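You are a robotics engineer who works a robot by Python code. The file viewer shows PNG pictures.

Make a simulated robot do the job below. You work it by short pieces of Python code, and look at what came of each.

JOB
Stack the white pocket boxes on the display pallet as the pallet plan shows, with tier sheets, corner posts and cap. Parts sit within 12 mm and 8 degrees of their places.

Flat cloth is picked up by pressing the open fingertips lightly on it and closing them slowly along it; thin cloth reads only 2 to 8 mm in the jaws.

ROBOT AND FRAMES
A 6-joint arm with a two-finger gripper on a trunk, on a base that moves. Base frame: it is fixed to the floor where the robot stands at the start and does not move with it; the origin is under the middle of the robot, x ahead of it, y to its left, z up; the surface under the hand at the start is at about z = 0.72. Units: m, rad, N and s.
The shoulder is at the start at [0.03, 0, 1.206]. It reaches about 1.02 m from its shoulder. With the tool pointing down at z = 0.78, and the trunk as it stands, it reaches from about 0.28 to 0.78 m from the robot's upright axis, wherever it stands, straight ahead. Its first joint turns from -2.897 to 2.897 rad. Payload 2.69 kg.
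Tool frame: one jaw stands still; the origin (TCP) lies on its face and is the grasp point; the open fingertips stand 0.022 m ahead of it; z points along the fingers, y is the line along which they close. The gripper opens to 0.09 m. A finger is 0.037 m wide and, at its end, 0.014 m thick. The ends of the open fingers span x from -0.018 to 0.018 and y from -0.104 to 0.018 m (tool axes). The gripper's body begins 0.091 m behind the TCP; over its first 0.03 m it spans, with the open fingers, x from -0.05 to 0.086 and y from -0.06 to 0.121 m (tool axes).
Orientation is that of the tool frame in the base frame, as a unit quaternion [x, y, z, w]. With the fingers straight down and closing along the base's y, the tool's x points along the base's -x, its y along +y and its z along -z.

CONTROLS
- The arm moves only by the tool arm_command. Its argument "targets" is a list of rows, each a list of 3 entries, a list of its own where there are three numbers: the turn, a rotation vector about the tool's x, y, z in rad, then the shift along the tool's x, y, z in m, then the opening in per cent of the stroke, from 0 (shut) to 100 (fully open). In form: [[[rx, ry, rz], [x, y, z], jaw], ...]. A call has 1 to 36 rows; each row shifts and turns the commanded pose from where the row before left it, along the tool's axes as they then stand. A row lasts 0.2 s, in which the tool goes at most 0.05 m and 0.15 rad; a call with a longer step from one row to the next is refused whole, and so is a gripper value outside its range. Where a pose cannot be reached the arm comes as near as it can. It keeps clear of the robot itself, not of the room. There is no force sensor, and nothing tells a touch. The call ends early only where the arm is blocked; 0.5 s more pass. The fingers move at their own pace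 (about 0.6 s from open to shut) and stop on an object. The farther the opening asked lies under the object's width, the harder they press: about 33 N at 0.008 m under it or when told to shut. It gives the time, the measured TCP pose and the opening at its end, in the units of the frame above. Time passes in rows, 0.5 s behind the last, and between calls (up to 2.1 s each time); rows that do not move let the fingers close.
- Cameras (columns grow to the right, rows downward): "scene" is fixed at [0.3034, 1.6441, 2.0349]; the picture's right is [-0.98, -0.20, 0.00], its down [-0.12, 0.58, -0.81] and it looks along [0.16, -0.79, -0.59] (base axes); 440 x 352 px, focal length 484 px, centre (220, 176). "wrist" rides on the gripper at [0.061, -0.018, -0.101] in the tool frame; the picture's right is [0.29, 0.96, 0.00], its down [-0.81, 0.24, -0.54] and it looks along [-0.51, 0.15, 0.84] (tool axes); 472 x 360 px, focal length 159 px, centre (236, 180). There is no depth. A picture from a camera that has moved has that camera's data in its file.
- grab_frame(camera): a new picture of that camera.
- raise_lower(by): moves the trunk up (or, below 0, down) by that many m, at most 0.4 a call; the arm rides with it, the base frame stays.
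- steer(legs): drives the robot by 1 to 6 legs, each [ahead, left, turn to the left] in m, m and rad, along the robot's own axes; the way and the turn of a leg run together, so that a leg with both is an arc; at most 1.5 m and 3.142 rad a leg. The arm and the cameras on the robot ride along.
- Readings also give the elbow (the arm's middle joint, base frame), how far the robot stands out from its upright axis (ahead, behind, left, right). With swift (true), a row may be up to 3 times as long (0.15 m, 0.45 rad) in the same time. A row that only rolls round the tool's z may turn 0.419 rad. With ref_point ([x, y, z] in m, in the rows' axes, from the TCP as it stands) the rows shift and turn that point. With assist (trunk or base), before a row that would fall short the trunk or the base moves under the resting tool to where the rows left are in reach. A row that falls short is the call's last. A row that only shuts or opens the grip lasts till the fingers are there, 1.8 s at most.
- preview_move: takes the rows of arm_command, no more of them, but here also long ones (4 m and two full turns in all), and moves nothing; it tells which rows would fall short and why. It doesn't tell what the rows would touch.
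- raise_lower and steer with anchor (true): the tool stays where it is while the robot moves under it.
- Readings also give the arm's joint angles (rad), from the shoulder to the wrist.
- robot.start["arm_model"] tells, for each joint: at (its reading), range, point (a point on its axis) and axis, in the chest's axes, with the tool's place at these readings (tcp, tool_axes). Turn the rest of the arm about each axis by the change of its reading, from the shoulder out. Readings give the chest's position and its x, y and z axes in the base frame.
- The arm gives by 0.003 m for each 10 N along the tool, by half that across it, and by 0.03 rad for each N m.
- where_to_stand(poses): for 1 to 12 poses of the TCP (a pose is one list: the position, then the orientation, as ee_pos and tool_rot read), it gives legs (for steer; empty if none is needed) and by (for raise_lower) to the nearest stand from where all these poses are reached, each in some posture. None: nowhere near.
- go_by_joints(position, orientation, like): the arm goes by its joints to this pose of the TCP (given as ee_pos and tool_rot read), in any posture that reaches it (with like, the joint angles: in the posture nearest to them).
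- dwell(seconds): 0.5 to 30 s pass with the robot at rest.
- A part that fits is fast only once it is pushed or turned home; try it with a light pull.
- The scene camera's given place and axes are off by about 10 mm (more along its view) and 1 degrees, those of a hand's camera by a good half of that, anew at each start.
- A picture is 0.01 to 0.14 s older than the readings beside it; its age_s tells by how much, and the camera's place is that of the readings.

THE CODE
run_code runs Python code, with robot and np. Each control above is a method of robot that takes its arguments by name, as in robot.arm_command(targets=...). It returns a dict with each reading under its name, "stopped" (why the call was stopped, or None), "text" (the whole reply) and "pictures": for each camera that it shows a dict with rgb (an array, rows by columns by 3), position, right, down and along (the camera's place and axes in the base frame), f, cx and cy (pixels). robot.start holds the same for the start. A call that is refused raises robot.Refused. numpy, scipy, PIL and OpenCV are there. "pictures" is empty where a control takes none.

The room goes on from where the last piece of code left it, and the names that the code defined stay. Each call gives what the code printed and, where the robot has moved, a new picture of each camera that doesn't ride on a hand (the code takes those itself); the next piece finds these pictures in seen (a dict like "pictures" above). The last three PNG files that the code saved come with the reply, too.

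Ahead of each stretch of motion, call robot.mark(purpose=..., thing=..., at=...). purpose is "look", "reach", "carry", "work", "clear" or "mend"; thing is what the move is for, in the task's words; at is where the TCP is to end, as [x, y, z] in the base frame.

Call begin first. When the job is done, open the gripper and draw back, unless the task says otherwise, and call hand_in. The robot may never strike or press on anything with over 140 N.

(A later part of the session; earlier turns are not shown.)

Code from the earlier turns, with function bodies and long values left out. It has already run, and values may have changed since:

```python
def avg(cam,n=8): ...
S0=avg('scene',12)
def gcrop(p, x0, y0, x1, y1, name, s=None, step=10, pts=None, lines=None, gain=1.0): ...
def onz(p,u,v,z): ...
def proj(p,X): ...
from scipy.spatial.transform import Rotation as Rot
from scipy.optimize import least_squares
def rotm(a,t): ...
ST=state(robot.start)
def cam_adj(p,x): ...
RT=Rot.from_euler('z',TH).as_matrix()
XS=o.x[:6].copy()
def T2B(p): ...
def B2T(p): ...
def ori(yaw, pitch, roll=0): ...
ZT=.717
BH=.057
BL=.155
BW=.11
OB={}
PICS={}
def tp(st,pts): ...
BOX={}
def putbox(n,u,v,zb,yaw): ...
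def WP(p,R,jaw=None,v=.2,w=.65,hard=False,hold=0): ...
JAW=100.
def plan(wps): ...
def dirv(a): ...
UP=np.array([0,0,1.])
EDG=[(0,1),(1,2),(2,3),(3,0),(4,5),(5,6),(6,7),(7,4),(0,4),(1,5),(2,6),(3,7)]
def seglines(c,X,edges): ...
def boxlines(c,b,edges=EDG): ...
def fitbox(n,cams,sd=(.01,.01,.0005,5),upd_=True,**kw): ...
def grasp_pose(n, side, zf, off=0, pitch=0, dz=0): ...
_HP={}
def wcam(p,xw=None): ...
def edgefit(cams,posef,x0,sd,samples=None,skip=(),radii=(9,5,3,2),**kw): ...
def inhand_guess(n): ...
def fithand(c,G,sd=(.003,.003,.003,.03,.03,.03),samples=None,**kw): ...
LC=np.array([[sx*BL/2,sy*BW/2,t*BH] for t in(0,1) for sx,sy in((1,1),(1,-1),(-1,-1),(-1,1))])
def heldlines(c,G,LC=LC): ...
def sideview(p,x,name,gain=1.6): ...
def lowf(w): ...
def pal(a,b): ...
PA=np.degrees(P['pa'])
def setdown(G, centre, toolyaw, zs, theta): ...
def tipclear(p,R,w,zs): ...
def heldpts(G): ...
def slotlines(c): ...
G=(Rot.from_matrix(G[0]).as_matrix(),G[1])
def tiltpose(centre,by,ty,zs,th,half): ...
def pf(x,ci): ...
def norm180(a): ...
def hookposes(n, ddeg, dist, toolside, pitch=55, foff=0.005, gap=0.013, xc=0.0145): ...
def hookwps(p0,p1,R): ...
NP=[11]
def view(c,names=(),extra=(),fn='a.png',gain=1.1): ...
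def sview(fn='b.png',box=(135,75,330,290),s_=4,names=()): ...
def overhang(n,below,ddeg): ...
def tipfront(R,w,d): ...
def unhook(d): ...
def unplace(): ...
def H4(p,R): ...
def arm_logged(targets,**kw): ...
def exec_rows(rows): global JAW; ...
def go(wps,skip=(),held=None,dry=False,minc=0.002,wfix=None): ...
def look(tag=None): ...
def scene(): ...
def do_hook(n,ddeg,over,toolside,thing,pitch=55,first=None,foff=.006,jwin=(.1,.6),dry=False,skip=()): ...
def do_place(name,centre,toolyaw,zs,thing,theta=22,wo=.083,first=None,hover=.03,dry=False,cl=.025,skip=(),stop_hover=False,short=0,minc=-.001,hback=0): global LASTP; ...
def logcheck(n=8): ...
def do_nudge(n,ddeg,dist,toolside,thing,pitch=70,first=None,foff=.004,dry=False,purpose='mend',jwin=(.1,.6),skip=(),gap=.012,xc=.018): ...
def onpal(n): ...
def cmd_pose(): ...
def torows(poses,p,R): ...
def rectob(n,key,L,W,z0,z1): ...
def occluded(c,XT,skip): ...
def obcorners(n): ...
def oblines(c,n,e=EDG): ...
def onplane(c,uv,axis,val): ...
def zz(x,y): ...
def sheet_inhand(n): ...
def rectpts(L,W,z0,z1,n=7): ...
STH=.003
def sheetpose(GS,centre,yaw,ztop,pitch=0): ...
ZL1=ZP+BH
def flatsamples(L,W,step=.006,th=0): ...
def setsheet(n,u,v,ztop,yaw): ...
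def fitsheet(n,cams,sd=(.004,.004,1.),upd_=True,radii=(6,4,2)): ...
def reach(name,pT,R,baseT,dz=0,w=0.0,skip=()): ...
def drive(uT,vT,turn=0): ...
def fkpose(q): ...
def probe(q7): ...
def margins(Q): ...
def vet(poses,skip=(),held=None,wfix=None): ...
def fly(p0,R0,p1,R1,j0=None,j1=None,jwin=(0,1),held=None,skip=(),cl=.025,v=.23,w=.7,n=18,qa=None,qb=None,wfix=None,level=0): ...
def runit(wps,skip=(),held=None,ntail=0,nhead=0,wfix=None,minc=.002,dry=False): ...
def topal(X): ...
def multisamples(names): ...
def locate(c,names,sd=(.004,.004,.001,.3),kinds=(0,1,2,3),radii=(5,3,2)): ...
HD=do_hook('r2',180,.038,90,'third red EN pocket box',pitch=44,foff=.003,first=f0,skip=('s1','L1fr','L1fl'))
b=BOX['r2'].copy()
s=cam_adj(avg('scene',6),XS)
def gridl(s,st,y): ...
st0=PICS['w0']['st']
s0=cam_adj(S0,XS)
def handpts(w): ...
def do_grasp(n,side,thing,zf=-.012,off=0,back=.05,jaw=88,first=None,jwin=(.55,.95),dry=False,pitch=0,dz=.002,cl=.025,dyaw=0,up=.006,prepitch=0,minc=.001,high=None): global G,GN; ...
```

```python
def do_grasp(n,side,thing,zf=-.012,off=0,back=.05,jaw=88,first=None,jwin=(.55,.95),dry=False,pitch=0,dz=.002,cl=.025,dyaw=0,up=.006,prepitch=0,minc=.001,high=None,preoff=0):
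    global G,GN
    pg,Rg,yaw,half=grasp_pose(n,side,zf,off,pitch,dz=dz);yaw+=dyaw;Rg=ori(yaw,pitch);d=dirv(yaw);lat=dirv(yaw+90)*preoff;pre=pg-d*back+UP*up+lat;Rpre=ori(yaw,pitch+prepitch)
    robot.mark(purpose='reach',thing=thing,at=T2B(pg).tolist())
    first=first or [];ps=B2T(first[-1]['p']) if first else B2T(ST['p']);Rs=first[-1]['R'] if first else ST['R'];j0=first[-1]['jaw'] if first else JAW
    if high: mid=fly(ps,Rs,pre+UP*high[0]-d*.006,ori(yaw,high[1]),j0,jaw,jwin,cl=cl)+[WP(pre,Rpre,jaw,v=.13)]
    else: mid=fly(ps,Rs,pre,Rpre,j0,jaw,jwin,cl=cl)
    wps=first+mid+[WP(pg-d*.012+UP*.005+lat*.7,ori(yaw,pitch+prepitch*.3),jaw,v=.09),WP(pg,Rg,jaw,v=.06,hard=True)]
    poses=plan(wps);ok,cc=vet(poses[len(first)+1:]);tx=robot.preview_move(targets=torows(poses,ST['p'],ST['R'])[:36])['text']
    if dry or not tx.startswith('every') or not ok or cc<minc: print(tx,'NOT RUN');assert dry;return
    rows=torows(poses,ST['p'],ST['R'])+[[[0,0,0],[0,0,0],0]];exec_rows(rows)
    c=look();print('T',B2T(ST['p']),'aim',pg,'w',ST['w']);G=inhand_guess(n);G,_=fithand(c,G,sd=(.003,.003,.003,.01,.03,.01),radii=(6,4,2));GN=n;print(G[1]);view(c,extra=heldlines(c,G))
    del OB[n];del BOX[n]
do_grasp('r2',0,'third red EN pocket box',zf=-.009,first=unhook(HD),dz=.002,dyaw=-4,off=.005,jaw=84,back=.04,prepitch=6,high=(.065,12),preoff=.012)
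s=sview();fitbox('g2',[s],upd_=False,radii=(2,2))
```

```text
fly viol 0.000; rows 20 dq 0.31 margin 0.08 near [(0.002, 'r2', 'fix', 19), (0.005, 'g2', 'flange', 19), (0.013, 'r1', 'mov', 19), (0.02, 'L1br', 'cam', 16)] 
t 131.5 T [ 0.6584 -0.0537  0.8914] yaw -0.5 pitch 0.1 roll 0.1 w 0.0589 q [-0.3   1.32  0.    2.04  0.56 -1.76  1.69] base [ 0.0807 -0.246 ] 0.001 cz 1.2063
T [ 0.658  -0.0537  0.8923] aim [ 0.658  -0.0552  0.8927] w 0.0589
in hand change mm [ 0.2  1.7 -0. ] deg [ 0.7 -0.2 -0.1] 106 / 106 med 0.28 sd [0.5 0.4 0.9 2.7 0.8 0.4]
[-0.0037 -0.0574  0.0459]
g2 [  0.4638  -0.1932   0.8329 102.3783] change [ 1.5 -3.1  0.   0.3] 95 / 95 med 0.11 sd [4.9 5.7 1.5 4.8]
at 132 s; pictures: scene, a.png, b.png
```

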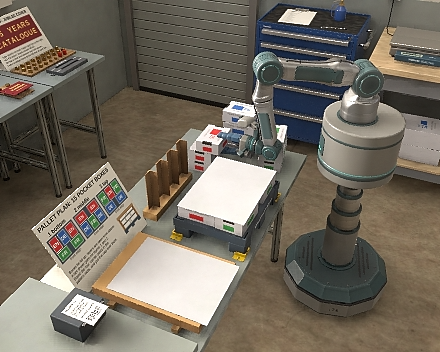

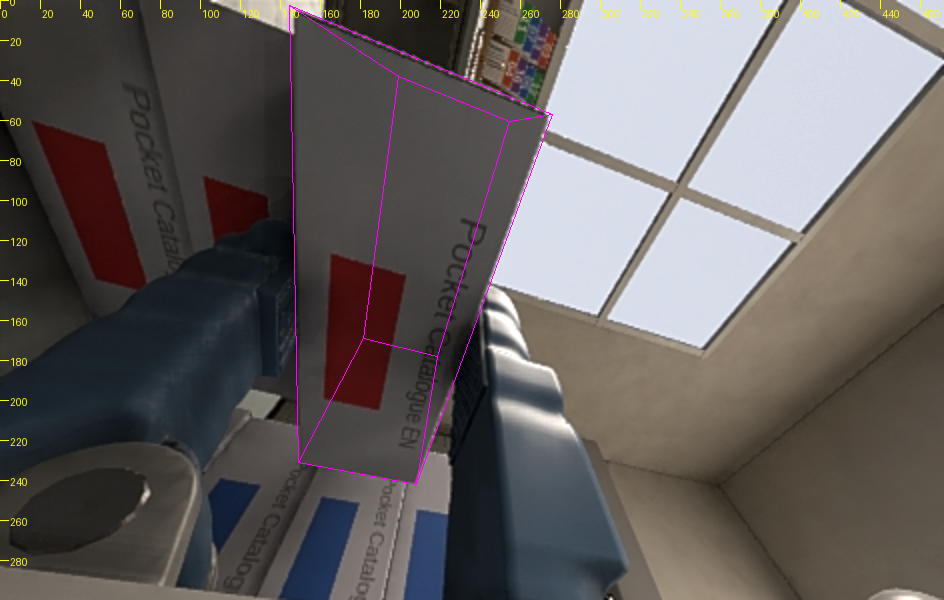

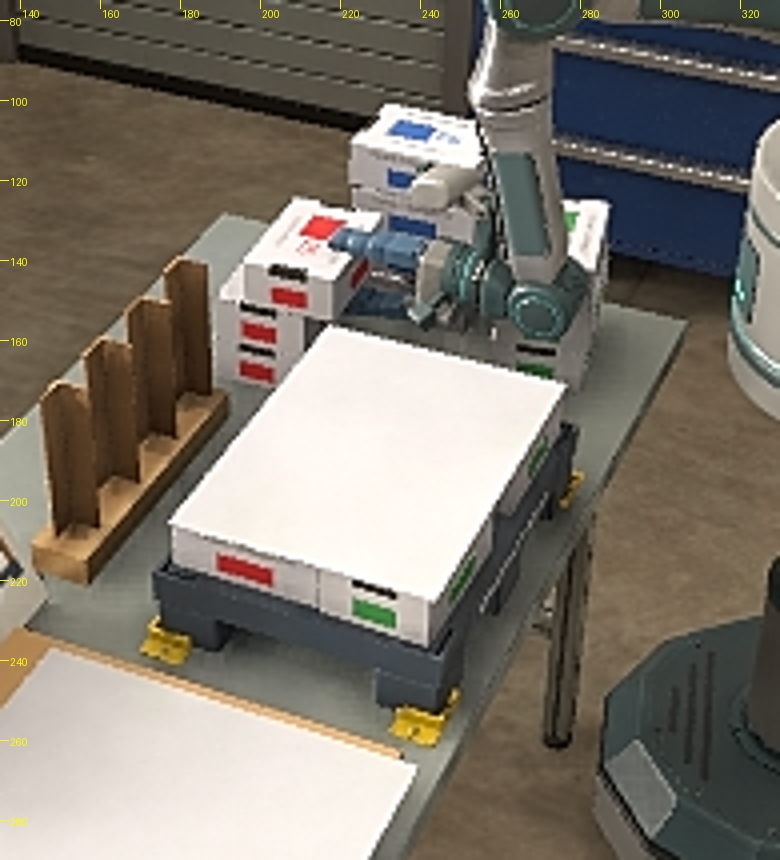

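```python
ZL2=ZL1+STH
h=B2T(ST['p']);f0=[WP(h+[0,.005,.025],ori(-1,2),0,v=.1),WP(h+[-.004,.012,.06],ori(-1,6),0,v=.18)]
do_place('L2bl',pal(.080,.105),PA,ZL2,'red EN pocket box to layer 2, back left',theta=27,wo=.075,hover=.03,first=f0,short=.006);print(onpal('L2bl'))
s=scene();fitsheet('s1',[s],upd_=False)
```

```text
set short by 0.0351, tip clear 0.0049
fly viol 0.000; rows 14 dq 0.21 margin 0.24 near [(0.0, 's1', 'HELD', 13), (0.003, 'L1bl', 'HELD', 13), (0.003, 'L1bm', 'HELD', 13), (0.016, 's1', 'mov', 13)] 
open: [(0.004, 's1', 'mov'), (0.007, 'L1bl', 'mov'), (0.021, 'L1fl', 'mov')]
t 136.4 T [0.5268 0.3576 0.9626] yaw -3.4 pitch 26.4 roll -1.9 w 0.0745 q [-1.01  1.12  0.    1.37  1.66 -1.05  0.81] base [ 0.0808 -0.2459] 0.001 cz 1.2053
set err [-0.5 -0.1  0.7]
L2bl off target mm [-4.5 -1.9] yaw -2.1 tilt 0.2 dz -0.0002 163 172 0.15 | past tip 0.0116
[ 0.0755  0.1032 87.9436]
s1 on pallet [-0.0001  0.0034] yaw -90.13 table [0.4926 0.25  ] 143 144 0.04 [2.1 2.8 1. ]
at 136 s; pictures: scene, a.png, b.png
```

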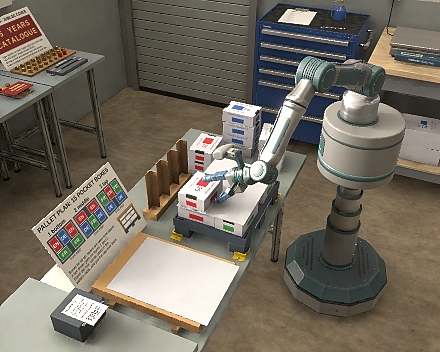

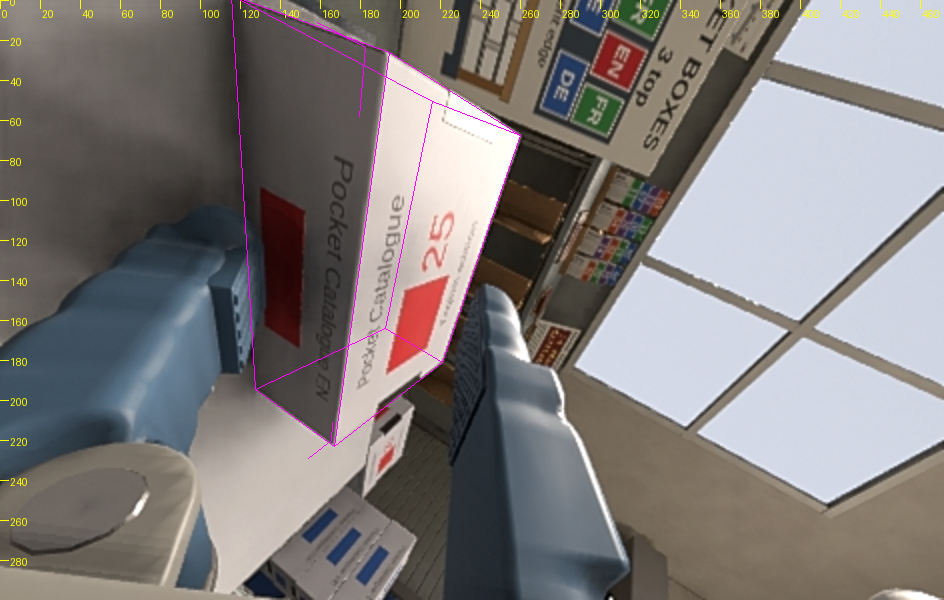

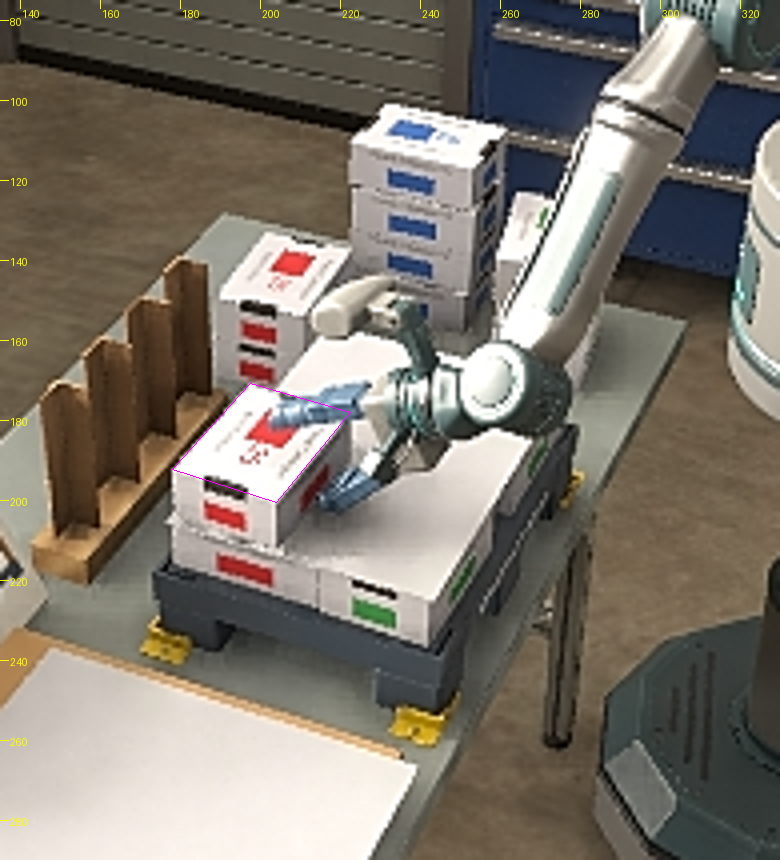

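```python
TIPO=.001
def do_home(n,centre,toolyaw,thing,rho2=.007,emax=.055,lift=.007,purpose='carry'):
    global LASTP
    b=BOX[n];d=dirv(toolyaw);l=dirv(toolyaw+90);k=np.round((toolyaw-b[3])/90);half=BL/2 if k%2==0 else BW/2;wid=BW/2 if k%2==0 else BL/2
    th=np.radians(toolyaw-(b[3]+90*k));dd=(np.r_[centre,0]-np.r_[b[:2],0])@d
    e=float(np.clip(-th*rho2/max(dd,.002),-min(emax,wid-.02),min(emax,wid-.02)));e=0 if abs(th)<.009 else e
    R=ori(toolyaw,np.degrees(np.arcsin(-ST['R'][2,2])));h=B2T(ST['p']);lat=(np.r_[b[:2],0]-h)@l+e
    rot=dd*(-e)/rho2;facef=np.r_[centre,0]@d-half+(th-rot)*e
    p1=h+l*lat+UP*lift;p1=p1+d*(facef-tipfront(R,ST['w'],d)-TIPO-p1@d);adv=(p1-h)@d
    print('push %.4f at offset %.3f, advance %.4f'%(dd,e,adv));robot.mark(purpose=purpose,thing=thing,at=T2B(p1).tolist())
    runit([WP(p1-d*(dd+abs(rot*e)+.006),R,JAW,v=.12),WP(p1,R,JAW,v=.03)],skip=(n,))
    c=look();b=b.copy();b[:2]+=d[:2]*dd;b[3]+=np.degrees(rot);putbox(n,*b);fitbox(n,[c],sd=(.003,.003,.0003,2),radii=(6,4,2));print('on pallet',onpal(n));view(c,[n]);LASTP=d
do_home('L2bl',pal(.080,.105),PA,'red EN pocket box at layer 2, back left: push home')
```

```text
push 0.0045 at offset -0.055, advance 0.0150
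rows 6 dq 0.11 margin 0.90 near [(0.007, 's1', 'mov', 0), (0.01, 'L1bl', 'mov', 0), (0.014, 'L1bm', 'mov', 1), (0.023, 'L1fl', 'mov', 0)] 
t 137.8 T [0.5414 0.2937 0.9699] yaw 0.3 pitch 26.8 roll 0.1 w 0.0752 q [-0.94  1.    0.    1.66  1.46 -0.98  1.03] base [ 0.0807 -0.246 ] 0.001 cz 1.2053
err mm [-1.  -1.4 -0.2]
L2bl [ 0.5707  0.3501  0.8651 90.1617] change [-1.3 -0.2  0.  -0.3] 105 / 117 med 0.15 sd [0.5 0.6 0.5 0.5]
on pallet [ 0.0787  0.103  89.6979]
at 138 s; pictures: scene, a.png
```

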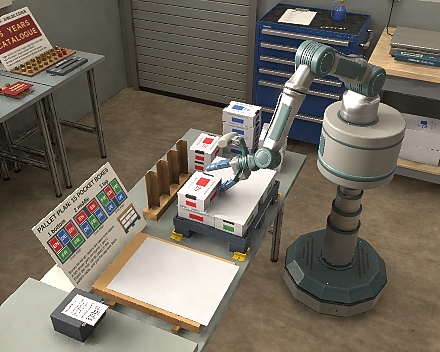

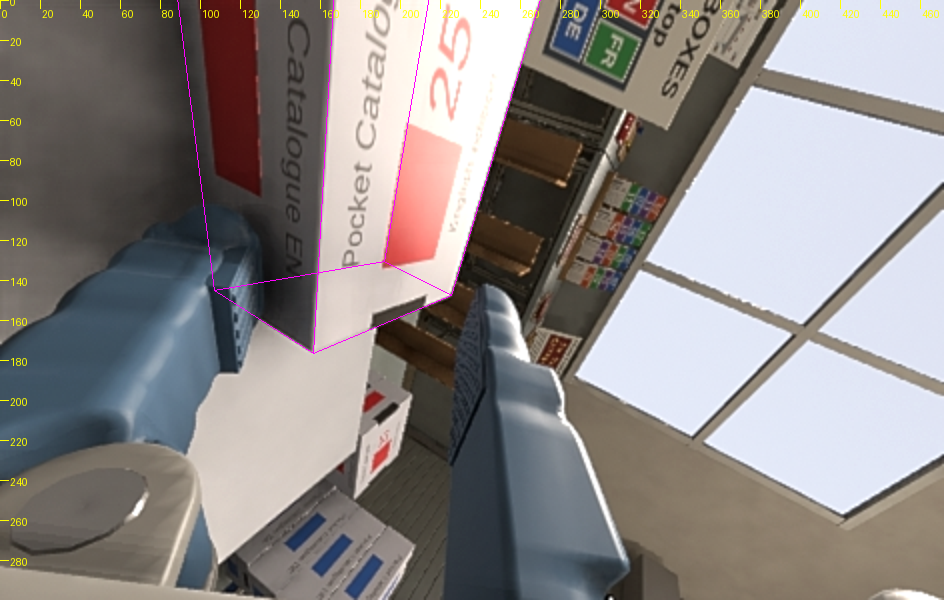

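```python
def do_hook(n,ddeg,over,toolside,thing,pitch=55,first=None,foff=.003,jwin=(.1,.6),dry=False,skip=(),turn=0,dist=None,xc=.0178,hi=.04):
    below=n[0]+str(int(n[1])-1)
    if dist is None: dist=over-overhang(n,below,ddeg)
    h0,h1,R,d=hookposes(n,ddeg,dist,toolside,pitch,foff,xc=xc);R1=RT@rotm(UP,np.radians(turn))@RT.T@R
    robot.mark(purpose='reach',thing=thing+': slide it out to overhang',at=T2B(h1).tolist())
    first=first or [];ps=B2T(first[-1]['p']) if first else B2T(ST['p']);Rs=first[-1]['R'] if first else ST['R'];j0=first[-1]['jaw'] if first else JAW
    tail=[WP(h0,R,0,v=.13),WP(h0+(h1-h0)*.1,R,0,v=.06),WP(h1,R1,0,v=.07)]
    runit(first+fly(ps,Rs,h0+UP*hi,R,j0,0,jwin)+tail,skip=(n,)+tuple(skip),ntail=int(np.linalg.norm(h1-h0)/.014)+3,dry=dry)
    if dry: return
    c=look();s=scene();b=BOX[n].copy();b[:2]+=d[:2]*(dist+(B2T(ST['p'])-h1)@d);b[3]+=turn;putbox(n,*b)
    fitbox(n,[c,s],sd=(.004,.004,.0002,4),radii=(12,7,4,2));view(c,[n]);sview(box=(170,90,310,200),s_=6,names=[n])
    if below in BOX: print('overhang',overhang(n,below,ddeg))
    return d
print(BOX['r1'],BOX['r0'])
do_hook('r1',180,.038,90,'fourth red EN pocket box',pitch=52,foff=-.005,turn=-5,first=unplace(),skip=('L2bl',),dry=True)
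```

```text
[ 0.7427 -0.0579  0.7758 93.1891] [ 0.7462 -0.0597  0.7187 92.2981]
fly viol 0.001; free part: rows 17 dq 0.29 margin 0.34 near [(-0.004, 'L2bl', 'mov', 1), (0.024, 'posts', 'mov', 11), (0.024, 's1', 'mov', 0), (0.027, 'L1bm', 'mov', 0)] 
rows 23 dq 0.29 margin 0.31 near [(0.017, 'b3', 'cam', 20), (0.021, 'b2', 'cam', 20), (0.024, 'posts', 'mov', 11), (0.024, 's1', 'mov', 0)] 
every row is in reach NOT RUN
at 138 s; pictures: scene
```

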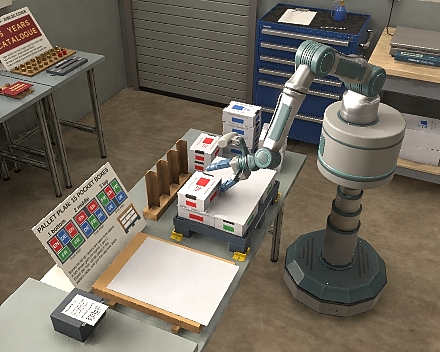

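```python
def unplace(): h=B2T(ST['p']);return [WP(h-LASTP*.014+UP*.012,ST['R'],JAW,v=.1),WP(h-LASTP*.02+UP*.055,ST['R'],JAW,v=.22)]
HD=do_hook('r1',180,.038,90,'fourth red EN pocket box',pitch=52,foff=-.005,turn=-5,first=unplace(),skip=('L2bl',))
```

```text
fly viol 0.001; free part: rows 18 dq 0.30 margin 0.33 near [(0.009, 'L2bl', 'mov', 0), (0.019, 's1', 'mov', 0), (0.022, 'L1bm', 'mov', 0), (0.023, 'L1bl', 'mov', 0)] 
rows 24 dq 0.30 margin 0.31 near [(0.018, 'b3', 'cam', 21), (0.019, 's1', 'mov', 0), (0.021, 'b2', 'cam', 21), (0.022, 'L1bm', 'mov', 0)] 
t 143.1 T [ 0.7825 -0.0621  0.8276] yaw 88.5 pitch 51.9 roll 0.5 w 0.0 q [ 0.2   1.28  0.    1.18 -2.21 -0.87  2.52] base [ 0.0808 -0.2459] 0.001 cz 1.2052
err mm [ 1.4 -1.3 -0.3]
r1 [ 0.709  -0.0552  0.7763 90.7869] change [-0.4  4.5  0.4  2.6] 310 / 312 med 0.07 sd [0.4 0.3 0.4 0.3]
overhang 0.036985424804801235
at 143 s; pictures: scene, a.png, b.png
```

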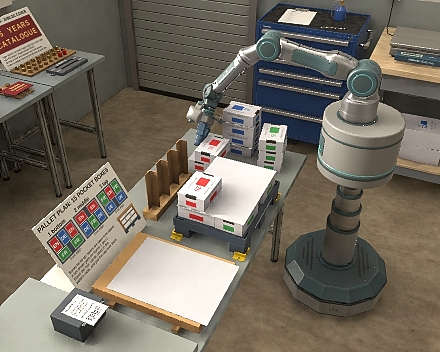

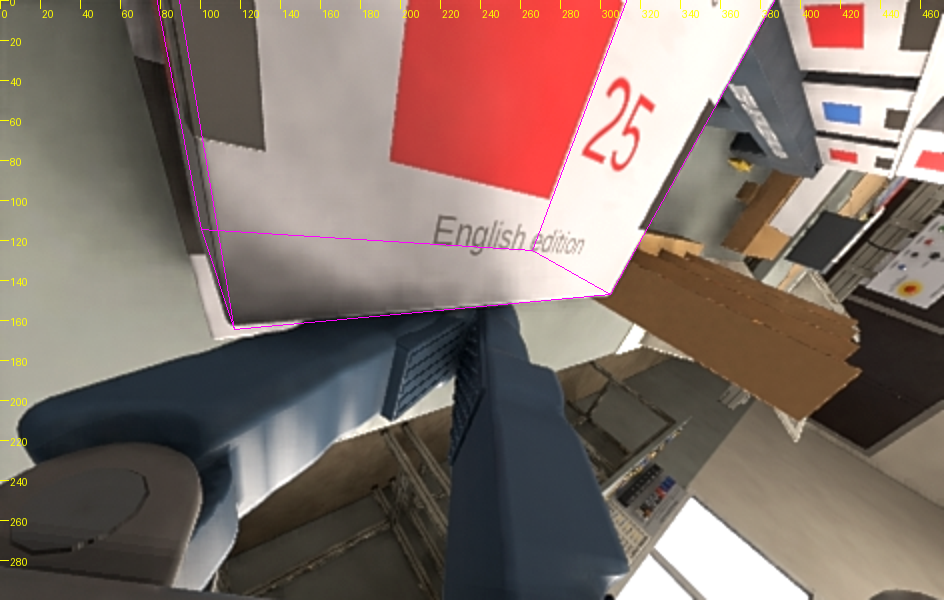

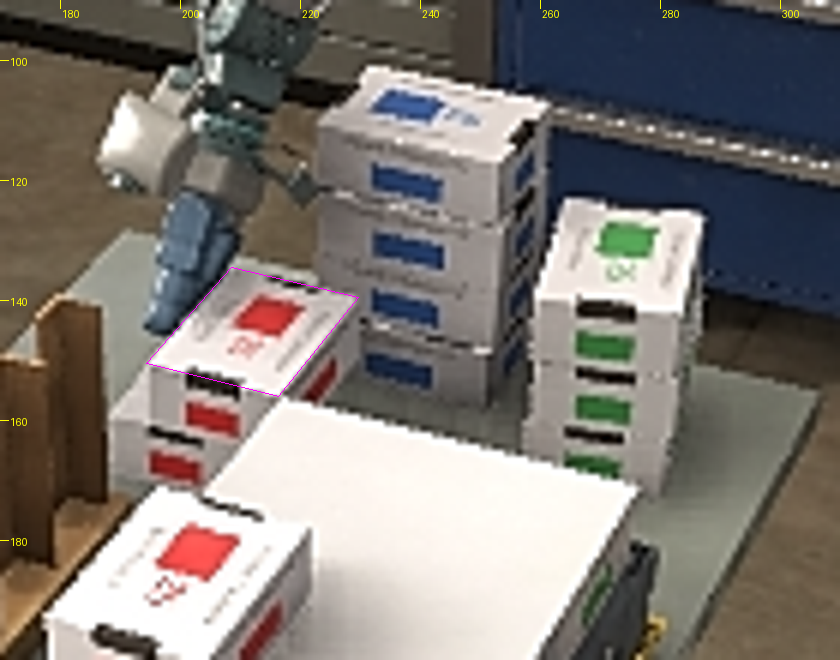

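```python
for dy,off,po in((-2,.003,.008),(-3,.002,.006)):
    do_grasp('r1',0,'fourth red EN pocket box',zf=-.008,first=unhook(HD),dz=.002,dyaw=dy,off=off,jaw=82,back=.04,prepitch=8,high=(.11,14),preoff=po,dry=True)
```

```text
fly viol 0.001; rows 22 dq 0.29 margin 0.08 near [(0.002, 'r1', 'fix', 21), (0.006, 'pallet', 'cam', 19), (0.008, 'g2', 'flange', 21), (0.012, 'r0', 'mov', 21)] 
every row is in reach NOT RUN
fly viol 0.000; rows 21 dq 0.32 margin 0.09 near [(0.002, 'r1', 'fix', 20), (0.007, 'pallet', 'cam', 18), (0.01, 'g2', 'flange', 20), (0.012, 'r0', 'mov', 20)] 
every row is in reach NOT RUN
at 143 s; pictures: scene
```

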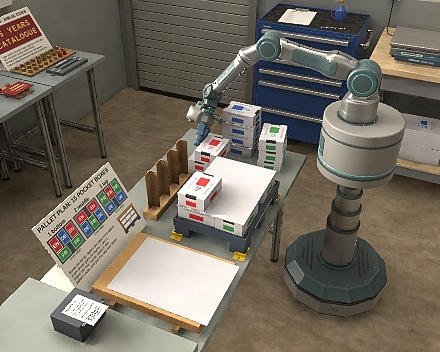

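```python
do_grasp('r1',0,'fourth red EN pocket box',zf=-.008,first=unhook(HD),dz=.002,dyaw=-2.7,off=.002,jaw=82,back=.04,prepitch=8,high=(.11,14),preoff=.005)
assert .056<ST['w']<.062
h=B2T(ST['p']);f0=[WP(h+[0,.003,.03],ori(-2,3),0,v=.1),WP(h+[-.006,.008,.11],ori(-2,9),0,v=.2)]
do_place('L2br',pal(.080,-.105),PA,ZL2,'red EN pocket box to layer 2, back right',theta=27,wo=.075,hover=.03,first=f0,short=.003);print(onpal('L2br'))
```

```text
fly viol 0.000; rows 21 dq 0.32 margin 0.09 near [(0.002, 'r1', 'fix', 20), (0.008, 'pallet', 'cam', 18), (0.009, 'g2', 'side', 15), (0.012, 'r0', 'mov', 20)] 
t 149.4 T [ 0.6617 -0.0526  0.8347] yaw -1.9 pitch -0.1 roll 0.3 w 0.0584 q [-0.31  1.46  0.    1.89  0.6  -1.75  1.7 ] base [ 0.0807 -0.246 ] 0.001 cz 1.2059
T [ 0.6614 -0.053   0.8344] aim [ 0.662  -0.0539  0.8354] w 0.0584
in hand change mm [-0.3  1.1  0.9] deg [ 0.1 -0.3 -0.2] 106 / 107 med 0.22 sd [0.4 0.3 0.8 1.5 0.8 0.4]
[-0.0016 -0.0573  0.0483]
set short by 0.0297, tip clear 0.0061
fly viol 0.000; rows 10 dq 0.22 margin 0.22 near [(0.0, 's1', 'HELD', 9), (0.003, 'L1bm', 'HELD', 9), (0.004, 'L1br', 'HELD', 9), (0.017, 's1', 'mov', 9)] 
open: [(0.006, 's1', 'mov'), (0.009, 'L1br', 'mov'), (0.026, 'L1fr', 'mov')]
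t 153.3 T [0.5315 0.1452 0.9635] yaw -2.4 pitch 26.4 roll -0.9 w 0.0749 q [-0.84  0.88  0.    2.09  1.21 -1.04  1.38] base [ 0.0807 -0.246 ] 0.001 cz 1.2051
set err [-0.9 -0.3  0.4]
L2br off target mm [ 1.5 -2.4] yaw -1.7 tilt 0.2 dz -0.0006 164 174 0.14 | past tip 0.0151
[ 0.0815 -0.1074 88.2637]
at 153 s; pictures: scene, a.png, b.png
```

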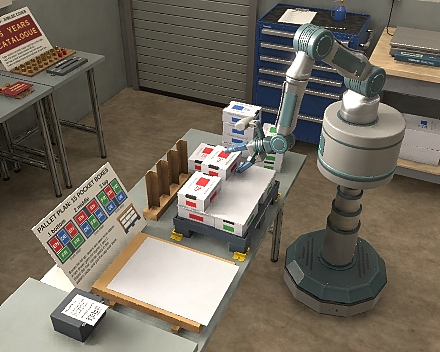

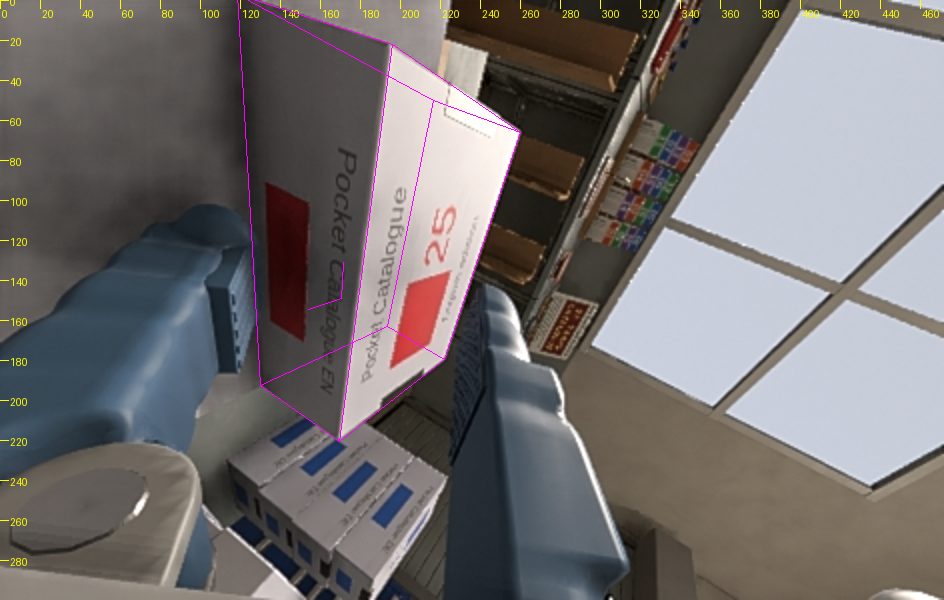

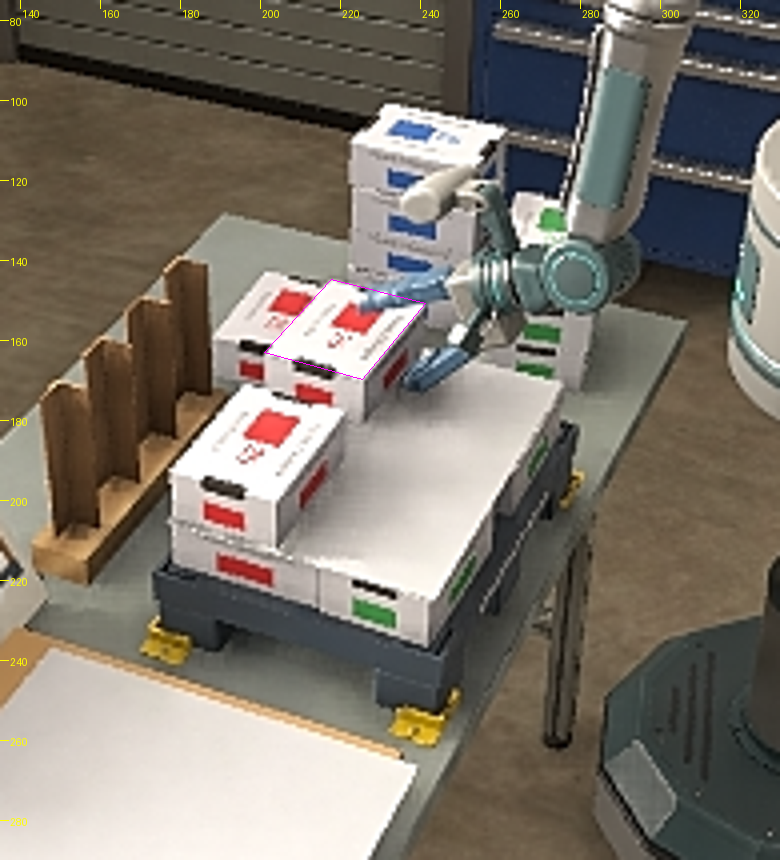

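```python
DEL=.013
HD=do_hook('b3',-90,.038,0,'second blue DE pocket box',pitch=45,foff=.002,first=unplace(),skip=('L2br',))
do_grasp('b3',90,'second blue DE pocket box',zf=-.009,first=unhook(HD),dz=.002,back=.045,dry=True)
```

```text
fly viol 0.000; free part: rows 10 dq 0.14 margin 0.18 near [(0.013, 's1', 'mov', 0), (0.016, 'L1br', 'mov', 0), (0.022, 'L2br', 'mov', 0), (0.026, 'L1fr', 'mov', 0)] 
rows 16 dq 0.14 margin 0.18 near [(0.013, 's1', 'mov', 0), (0.016, 'L1br', 'mov', 0), (0.026, 'L1fr', 'mov', 0), (0.028, 'b2', 'mov', 12)] 
t 156.8 T [ 0.642  -0.2039  0.9427] yaw 0.0 pitch 45.2 roll -0.1 w 0.0 q [ 0.14  0.72  0.    2.35  0.1  -0.72  1.56] base [ 0.0807 -0.246 ] 0.001 cz 1.2055
err mm [-0.4  0.   0.6]
b3 [ 0.6413 -0.278   0.8908  1.51  ] change [ 1.3 -1.1  0.8  1.8] 286 / 291 med 0.14 sd [0.4 1.9 1.  1.1]
overhang 0.03926645534625298
fly viol 0.001; rows 17 dq 0.33 margin 0.09 near [(0.002, 'b3', 'fix', 16), (0.017, 'b2', 'mov', 16), (0.021, 'b1', 'mov', 16), (0.075, 'b0', 'mov', 16)] 
every row is in reach NOT RUN
at 157 s; pictures: scene, a.png, b.png
```

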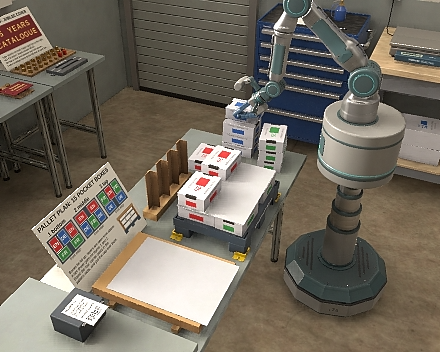

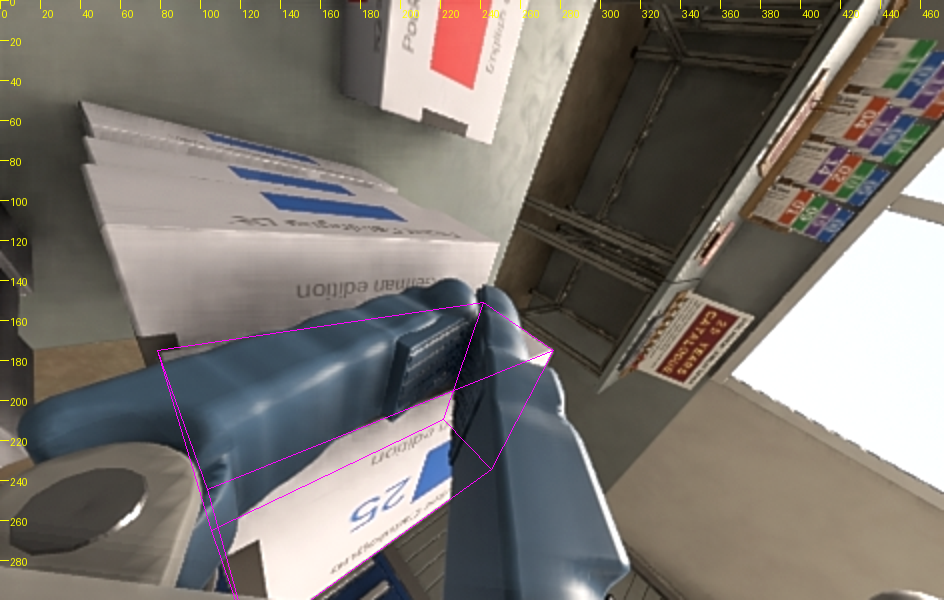

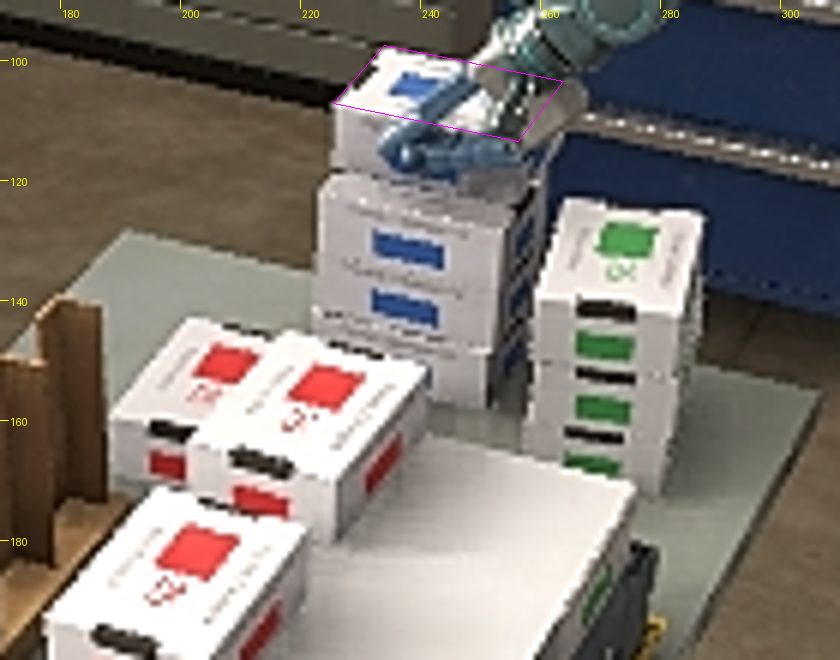

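```python
do_grasp('b3',90,'second blue DE pocket box',zf=-.009,first=unhook(HD),dz=.002,back=.045)
assert .056<ST['w']<.062
do_place('L2fl',pal(-.0575,.128),90+PA,ZL2,'blue DE pocket box to layer 2, front left',theta=27,wo=.075,hover=.062,short=.001);print(onpal('L2fl'))
```

```text
fly viol 0.001; rows 17 dq 0.33 margin 0.09 near [(0.002, 'b3', 'fix', 16), (0.017, 'b2', 'mov', 16), (0.021, 'b1', 'mov', 16), (0.075, 'b0', 'mov', 16)] 
t 162.9 T [ 0.644  -0.3247  0.9495] yaw 91.7 pitch 0.2 roll 0.2 w 0.0578 q [ 0.78  1.35  0.    1.27 -2.08 -1.84  2.02] base [ 0.0808 -0.2459] 0.001 cz 1.2049
T [ 0.6434 -0.3253  0.9495] aim [ 0.6425 -0.3239  0.9499] w 0.0578
in hand change mm [0.7 1.8 2.3] deg [-0.  -0.3  0.4] 96 / 100 med 0.23 sd [0.4 0.3 0.7 1.5 0.7 0.4]
[ 0.0012 -0.0568  0.0498]
set short by 0.0289, tip clear 0.0067
fly viol 0.000; rows 22 dq 0.09 margin 0.13 near [(0.0, 's1', 'HELD', 21), (0.003, 'L1bl', 'HELD', 21), (0.003, 'L1fl', 'HELD', 21), (0.003, 'L2bl', 'HELD', 17)] 
open: [(0.007, 's1', 'mov'), (0.01, 'L1fl', 'mov'), (0.02, 'L1bm', 'mov')]
t 168.8 T [0.4339 0.3357 0.9647] yaw 91.0 pitch 27.0 roll -0.2 w 0.0751 q [-0.59  0.91  0.    1.95 -0.88 -0.91  1.81] base [ 0.0808 -0.2459] 0.001 cz 1.2054
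set err [-2.2  2.   0.7]
L2fl off target mm [-4.1 -7.1] yaw 4.5 tilt 13.6 dz -0.0030 47 57 0.28 | past tip 0.0050
[-0.0616  0.1209  4.4774]
at 169 s; pictures: scene, a.png, b.png
```

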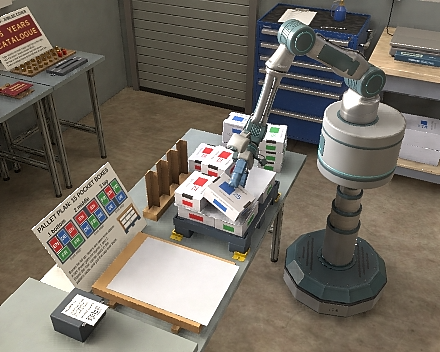

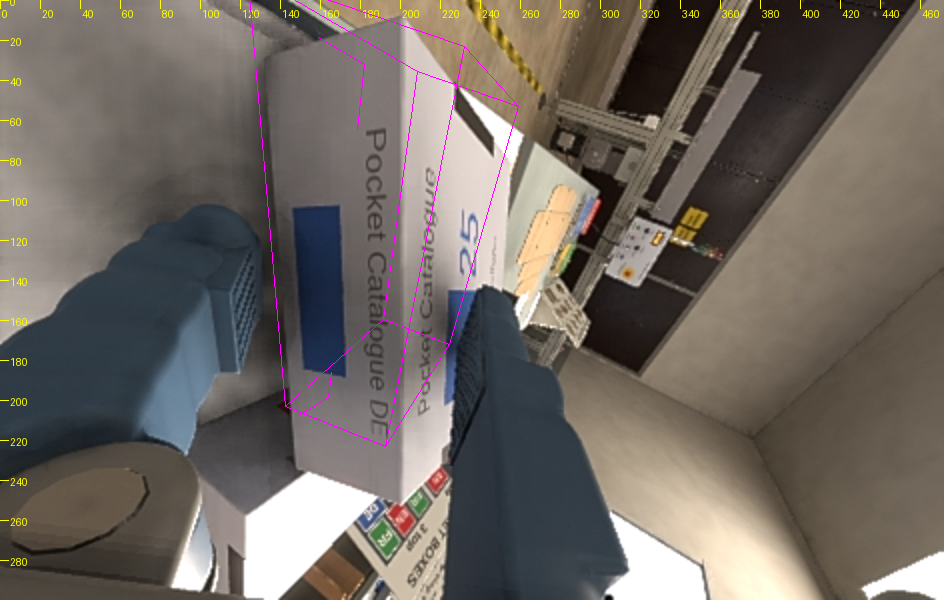

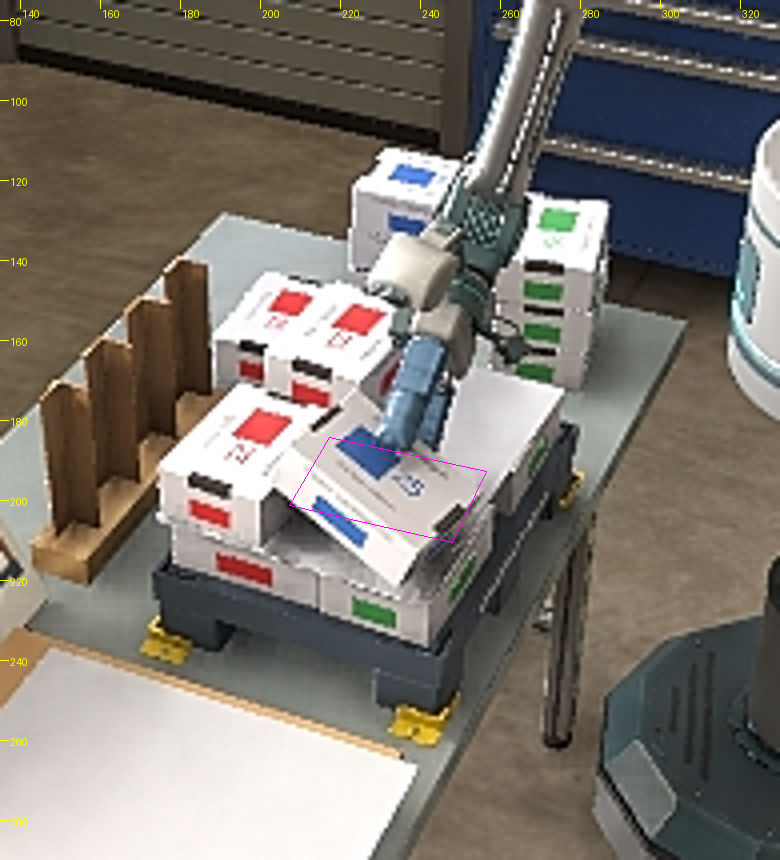

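```python
c=wcam(PICS['w%d'%(NP[0]-1)]);s=cam_adj(avg('scene',8),XS)
gcrop(s,165,150,280,250,'a.png',11);gcrop(c,60,0,330,300,'b.png',4,gain=1.3)
```

```text
at 169 s; pictures: a.png, b.png
```

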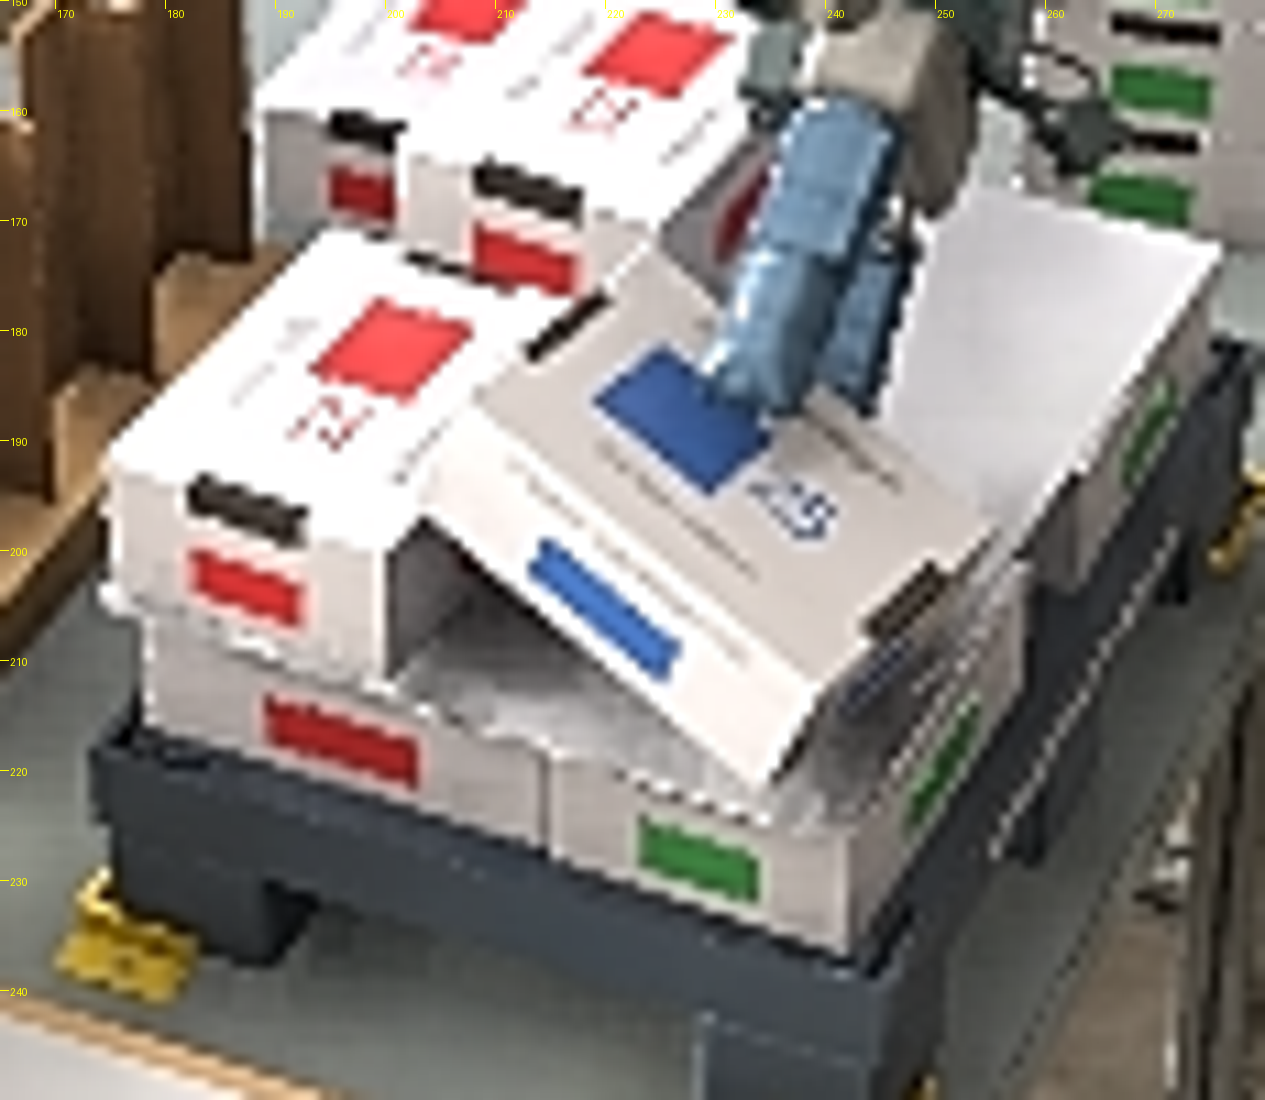

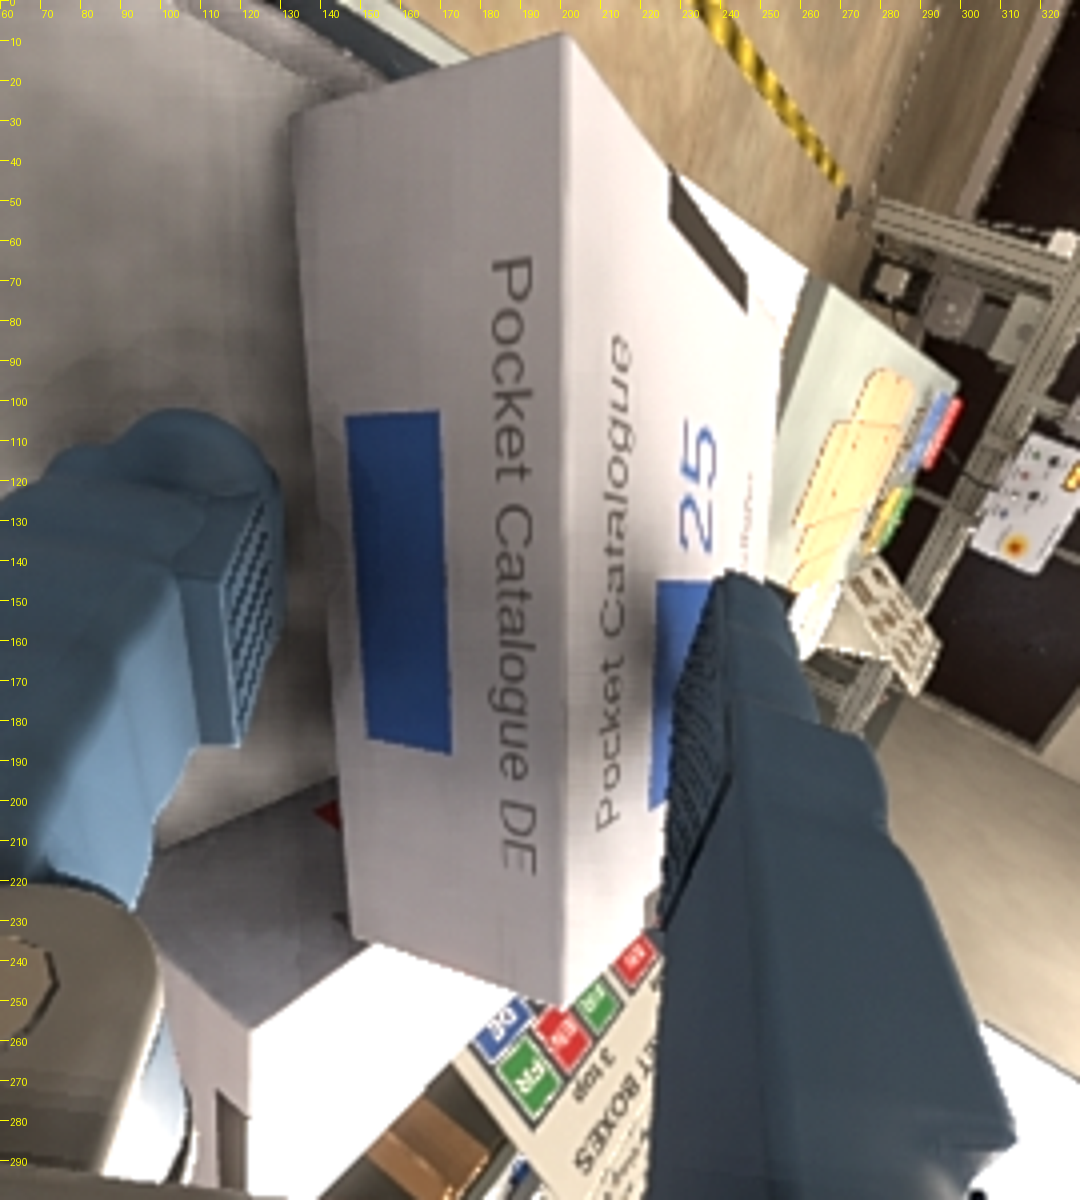

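```python
def ya_(x,y): return (165+x/11,150+y/11)
def yb_(x,y): return (60+x/4,y/4)
ob6=[(c,(-1,-1,0),yb_(290,118)),(c,(-1,-1,1),yb_(565,32)),(c,(1,-1,0),yb_(355,938)),(c,(1,-1,1),yb_(567,1003)),(s,(-1,1,0),ya_(768,780)),(s,(-1,1,1),ya_(818,690)),(s,(1,1,1),ya_(475,400)),(s,(1,1,0),ya_(422,515)),(s,(1,-1,1),ya_(650,245)),(s,(-1,-1,1),ya_(997,522))]
def pose6(x,ci=0): return RT@Rot.from_euler('ZYX',x[3:],degrees=True).as_matrix(),T2B(x[:3])
def f(x):
    R,t=pose6(x);return np.concatenate([proj(cc,R@(np.array(k)*[BL/2,BW/2,BH])+t)-uv for cc,k,uv in ob6])
o=least_squares(f,[.44,.37,.89,0,-20,0]);xb,info=edgefit([c,s],pose6,o.x,[.004,.004,.004,3,3,3],occ=False,radii=(3,2));print(xb,info['inl'],info['n'])
R,t=pose6(xb);CB=LC@R.T+t;print([np.r_[topal(X),round(X[2]-ZL2,4)] for X in CB[:4]])
del OB['L2fl']
b=BOX['L2bl'].copy();b[0]+=.012;putbox('L2bl',*b)
for n in('L2bl','L2br','L1fl','L1bl','L1fr'): fitbox(n,[s,c] if n=='L2bl' else [s],sd=(.006,.006,.0003,3),radii=(6,3,2,2),upd_=n[:2]=='L2');print(onpal(n))
for nm,xy in dict(FR=(1222,245),BL=(100,597),edge1=(640,785),edge2=(750,820),front1=(900,760),front2=(1030,555),front3=(1075,470)).items(): print(nm,topal(onz(s,*ya_(*xy),ZL2)))
for xy in[(190,0),(300,75),(340,100)]: print(topal(onz(c,*yb_(*xy),ZL2)))
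gcrop(s,165,150,280,250,'a.png',11,lines=seglines(s,CB,EDG)+boxlines(s,BOX['L2bl'],EDG[4:8])+boxlines(s,BOX['L2br'],EDG[4:8])+oblines(s,'s1',EDG[4:8]))
```

```text
[  0.4528   0.3689   0.894  -11.2821 -21.7132   1.4729] 411 423
[array([0.0422, 0.162 , 0.0589]), array([0.0208, 0.0541, 0.0563]), array([-0.1202,  0.0834, -0.0011]), array([-0.0988,  0.1913,  0.0015])]
L2bl [ 0.5802  0.353   0.8648 86.8339] change [-2.5  2.9 -0.3 -3.3] 302 / 305 med 0.08 sd [1.4 0.7 0.7 0.7]
[ 0.0883  0.1058 86.3702]
L2br [ 0.576   0.1429  0.8651 89.2057] change [ 0.8  3.1 -0.   0.5] 245 / 248 med 0.13 sd [2.1 2.7 0.9 2.1]
[ 0.0824 -0.1043 88.742 ]
L1fl [ 0.4135  0.354   0.805  88.8541] change [-0.2  0.   0.  -0.5] 218 / 224 med 0.08 sd [1.7 2.4 0.9 1.8]
[-0.0781  0.1081 88.9352]
L1bl [ 0.5511  0.372   0.805  -1.2755] change [-0.3  1.  -0.  -1.5] 160 / 164 med 0.12 sd [3.8 2.4 0.9 3.2]
[ 0.0596  0.124  -0.2707]
L1fr [ 0.4142  0.1392  0.8043 90.3298] change [-0.1 -5.3  0.  -0.5] 201 / 202 med 0.11 sd [1.9 5.6 0.9 2.2]
[-0.0794 -0.1014 90.388 ]
FR [-0.137  -0.1749]
BL [0.1488 0.186 ]
edge1 [-0.0603  0.1988]
edge2 [-0.1001  0.1998]
front1 [-0.134   0.1515]
front2 [-0.1357  0.0312]
front3 [-0.1336 -0.021 ]
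[-0.1287  0.0691]
[-0.1265  0.0856]
[-0.1259  0.093 ]
at 169 s; pictures: a.png
```

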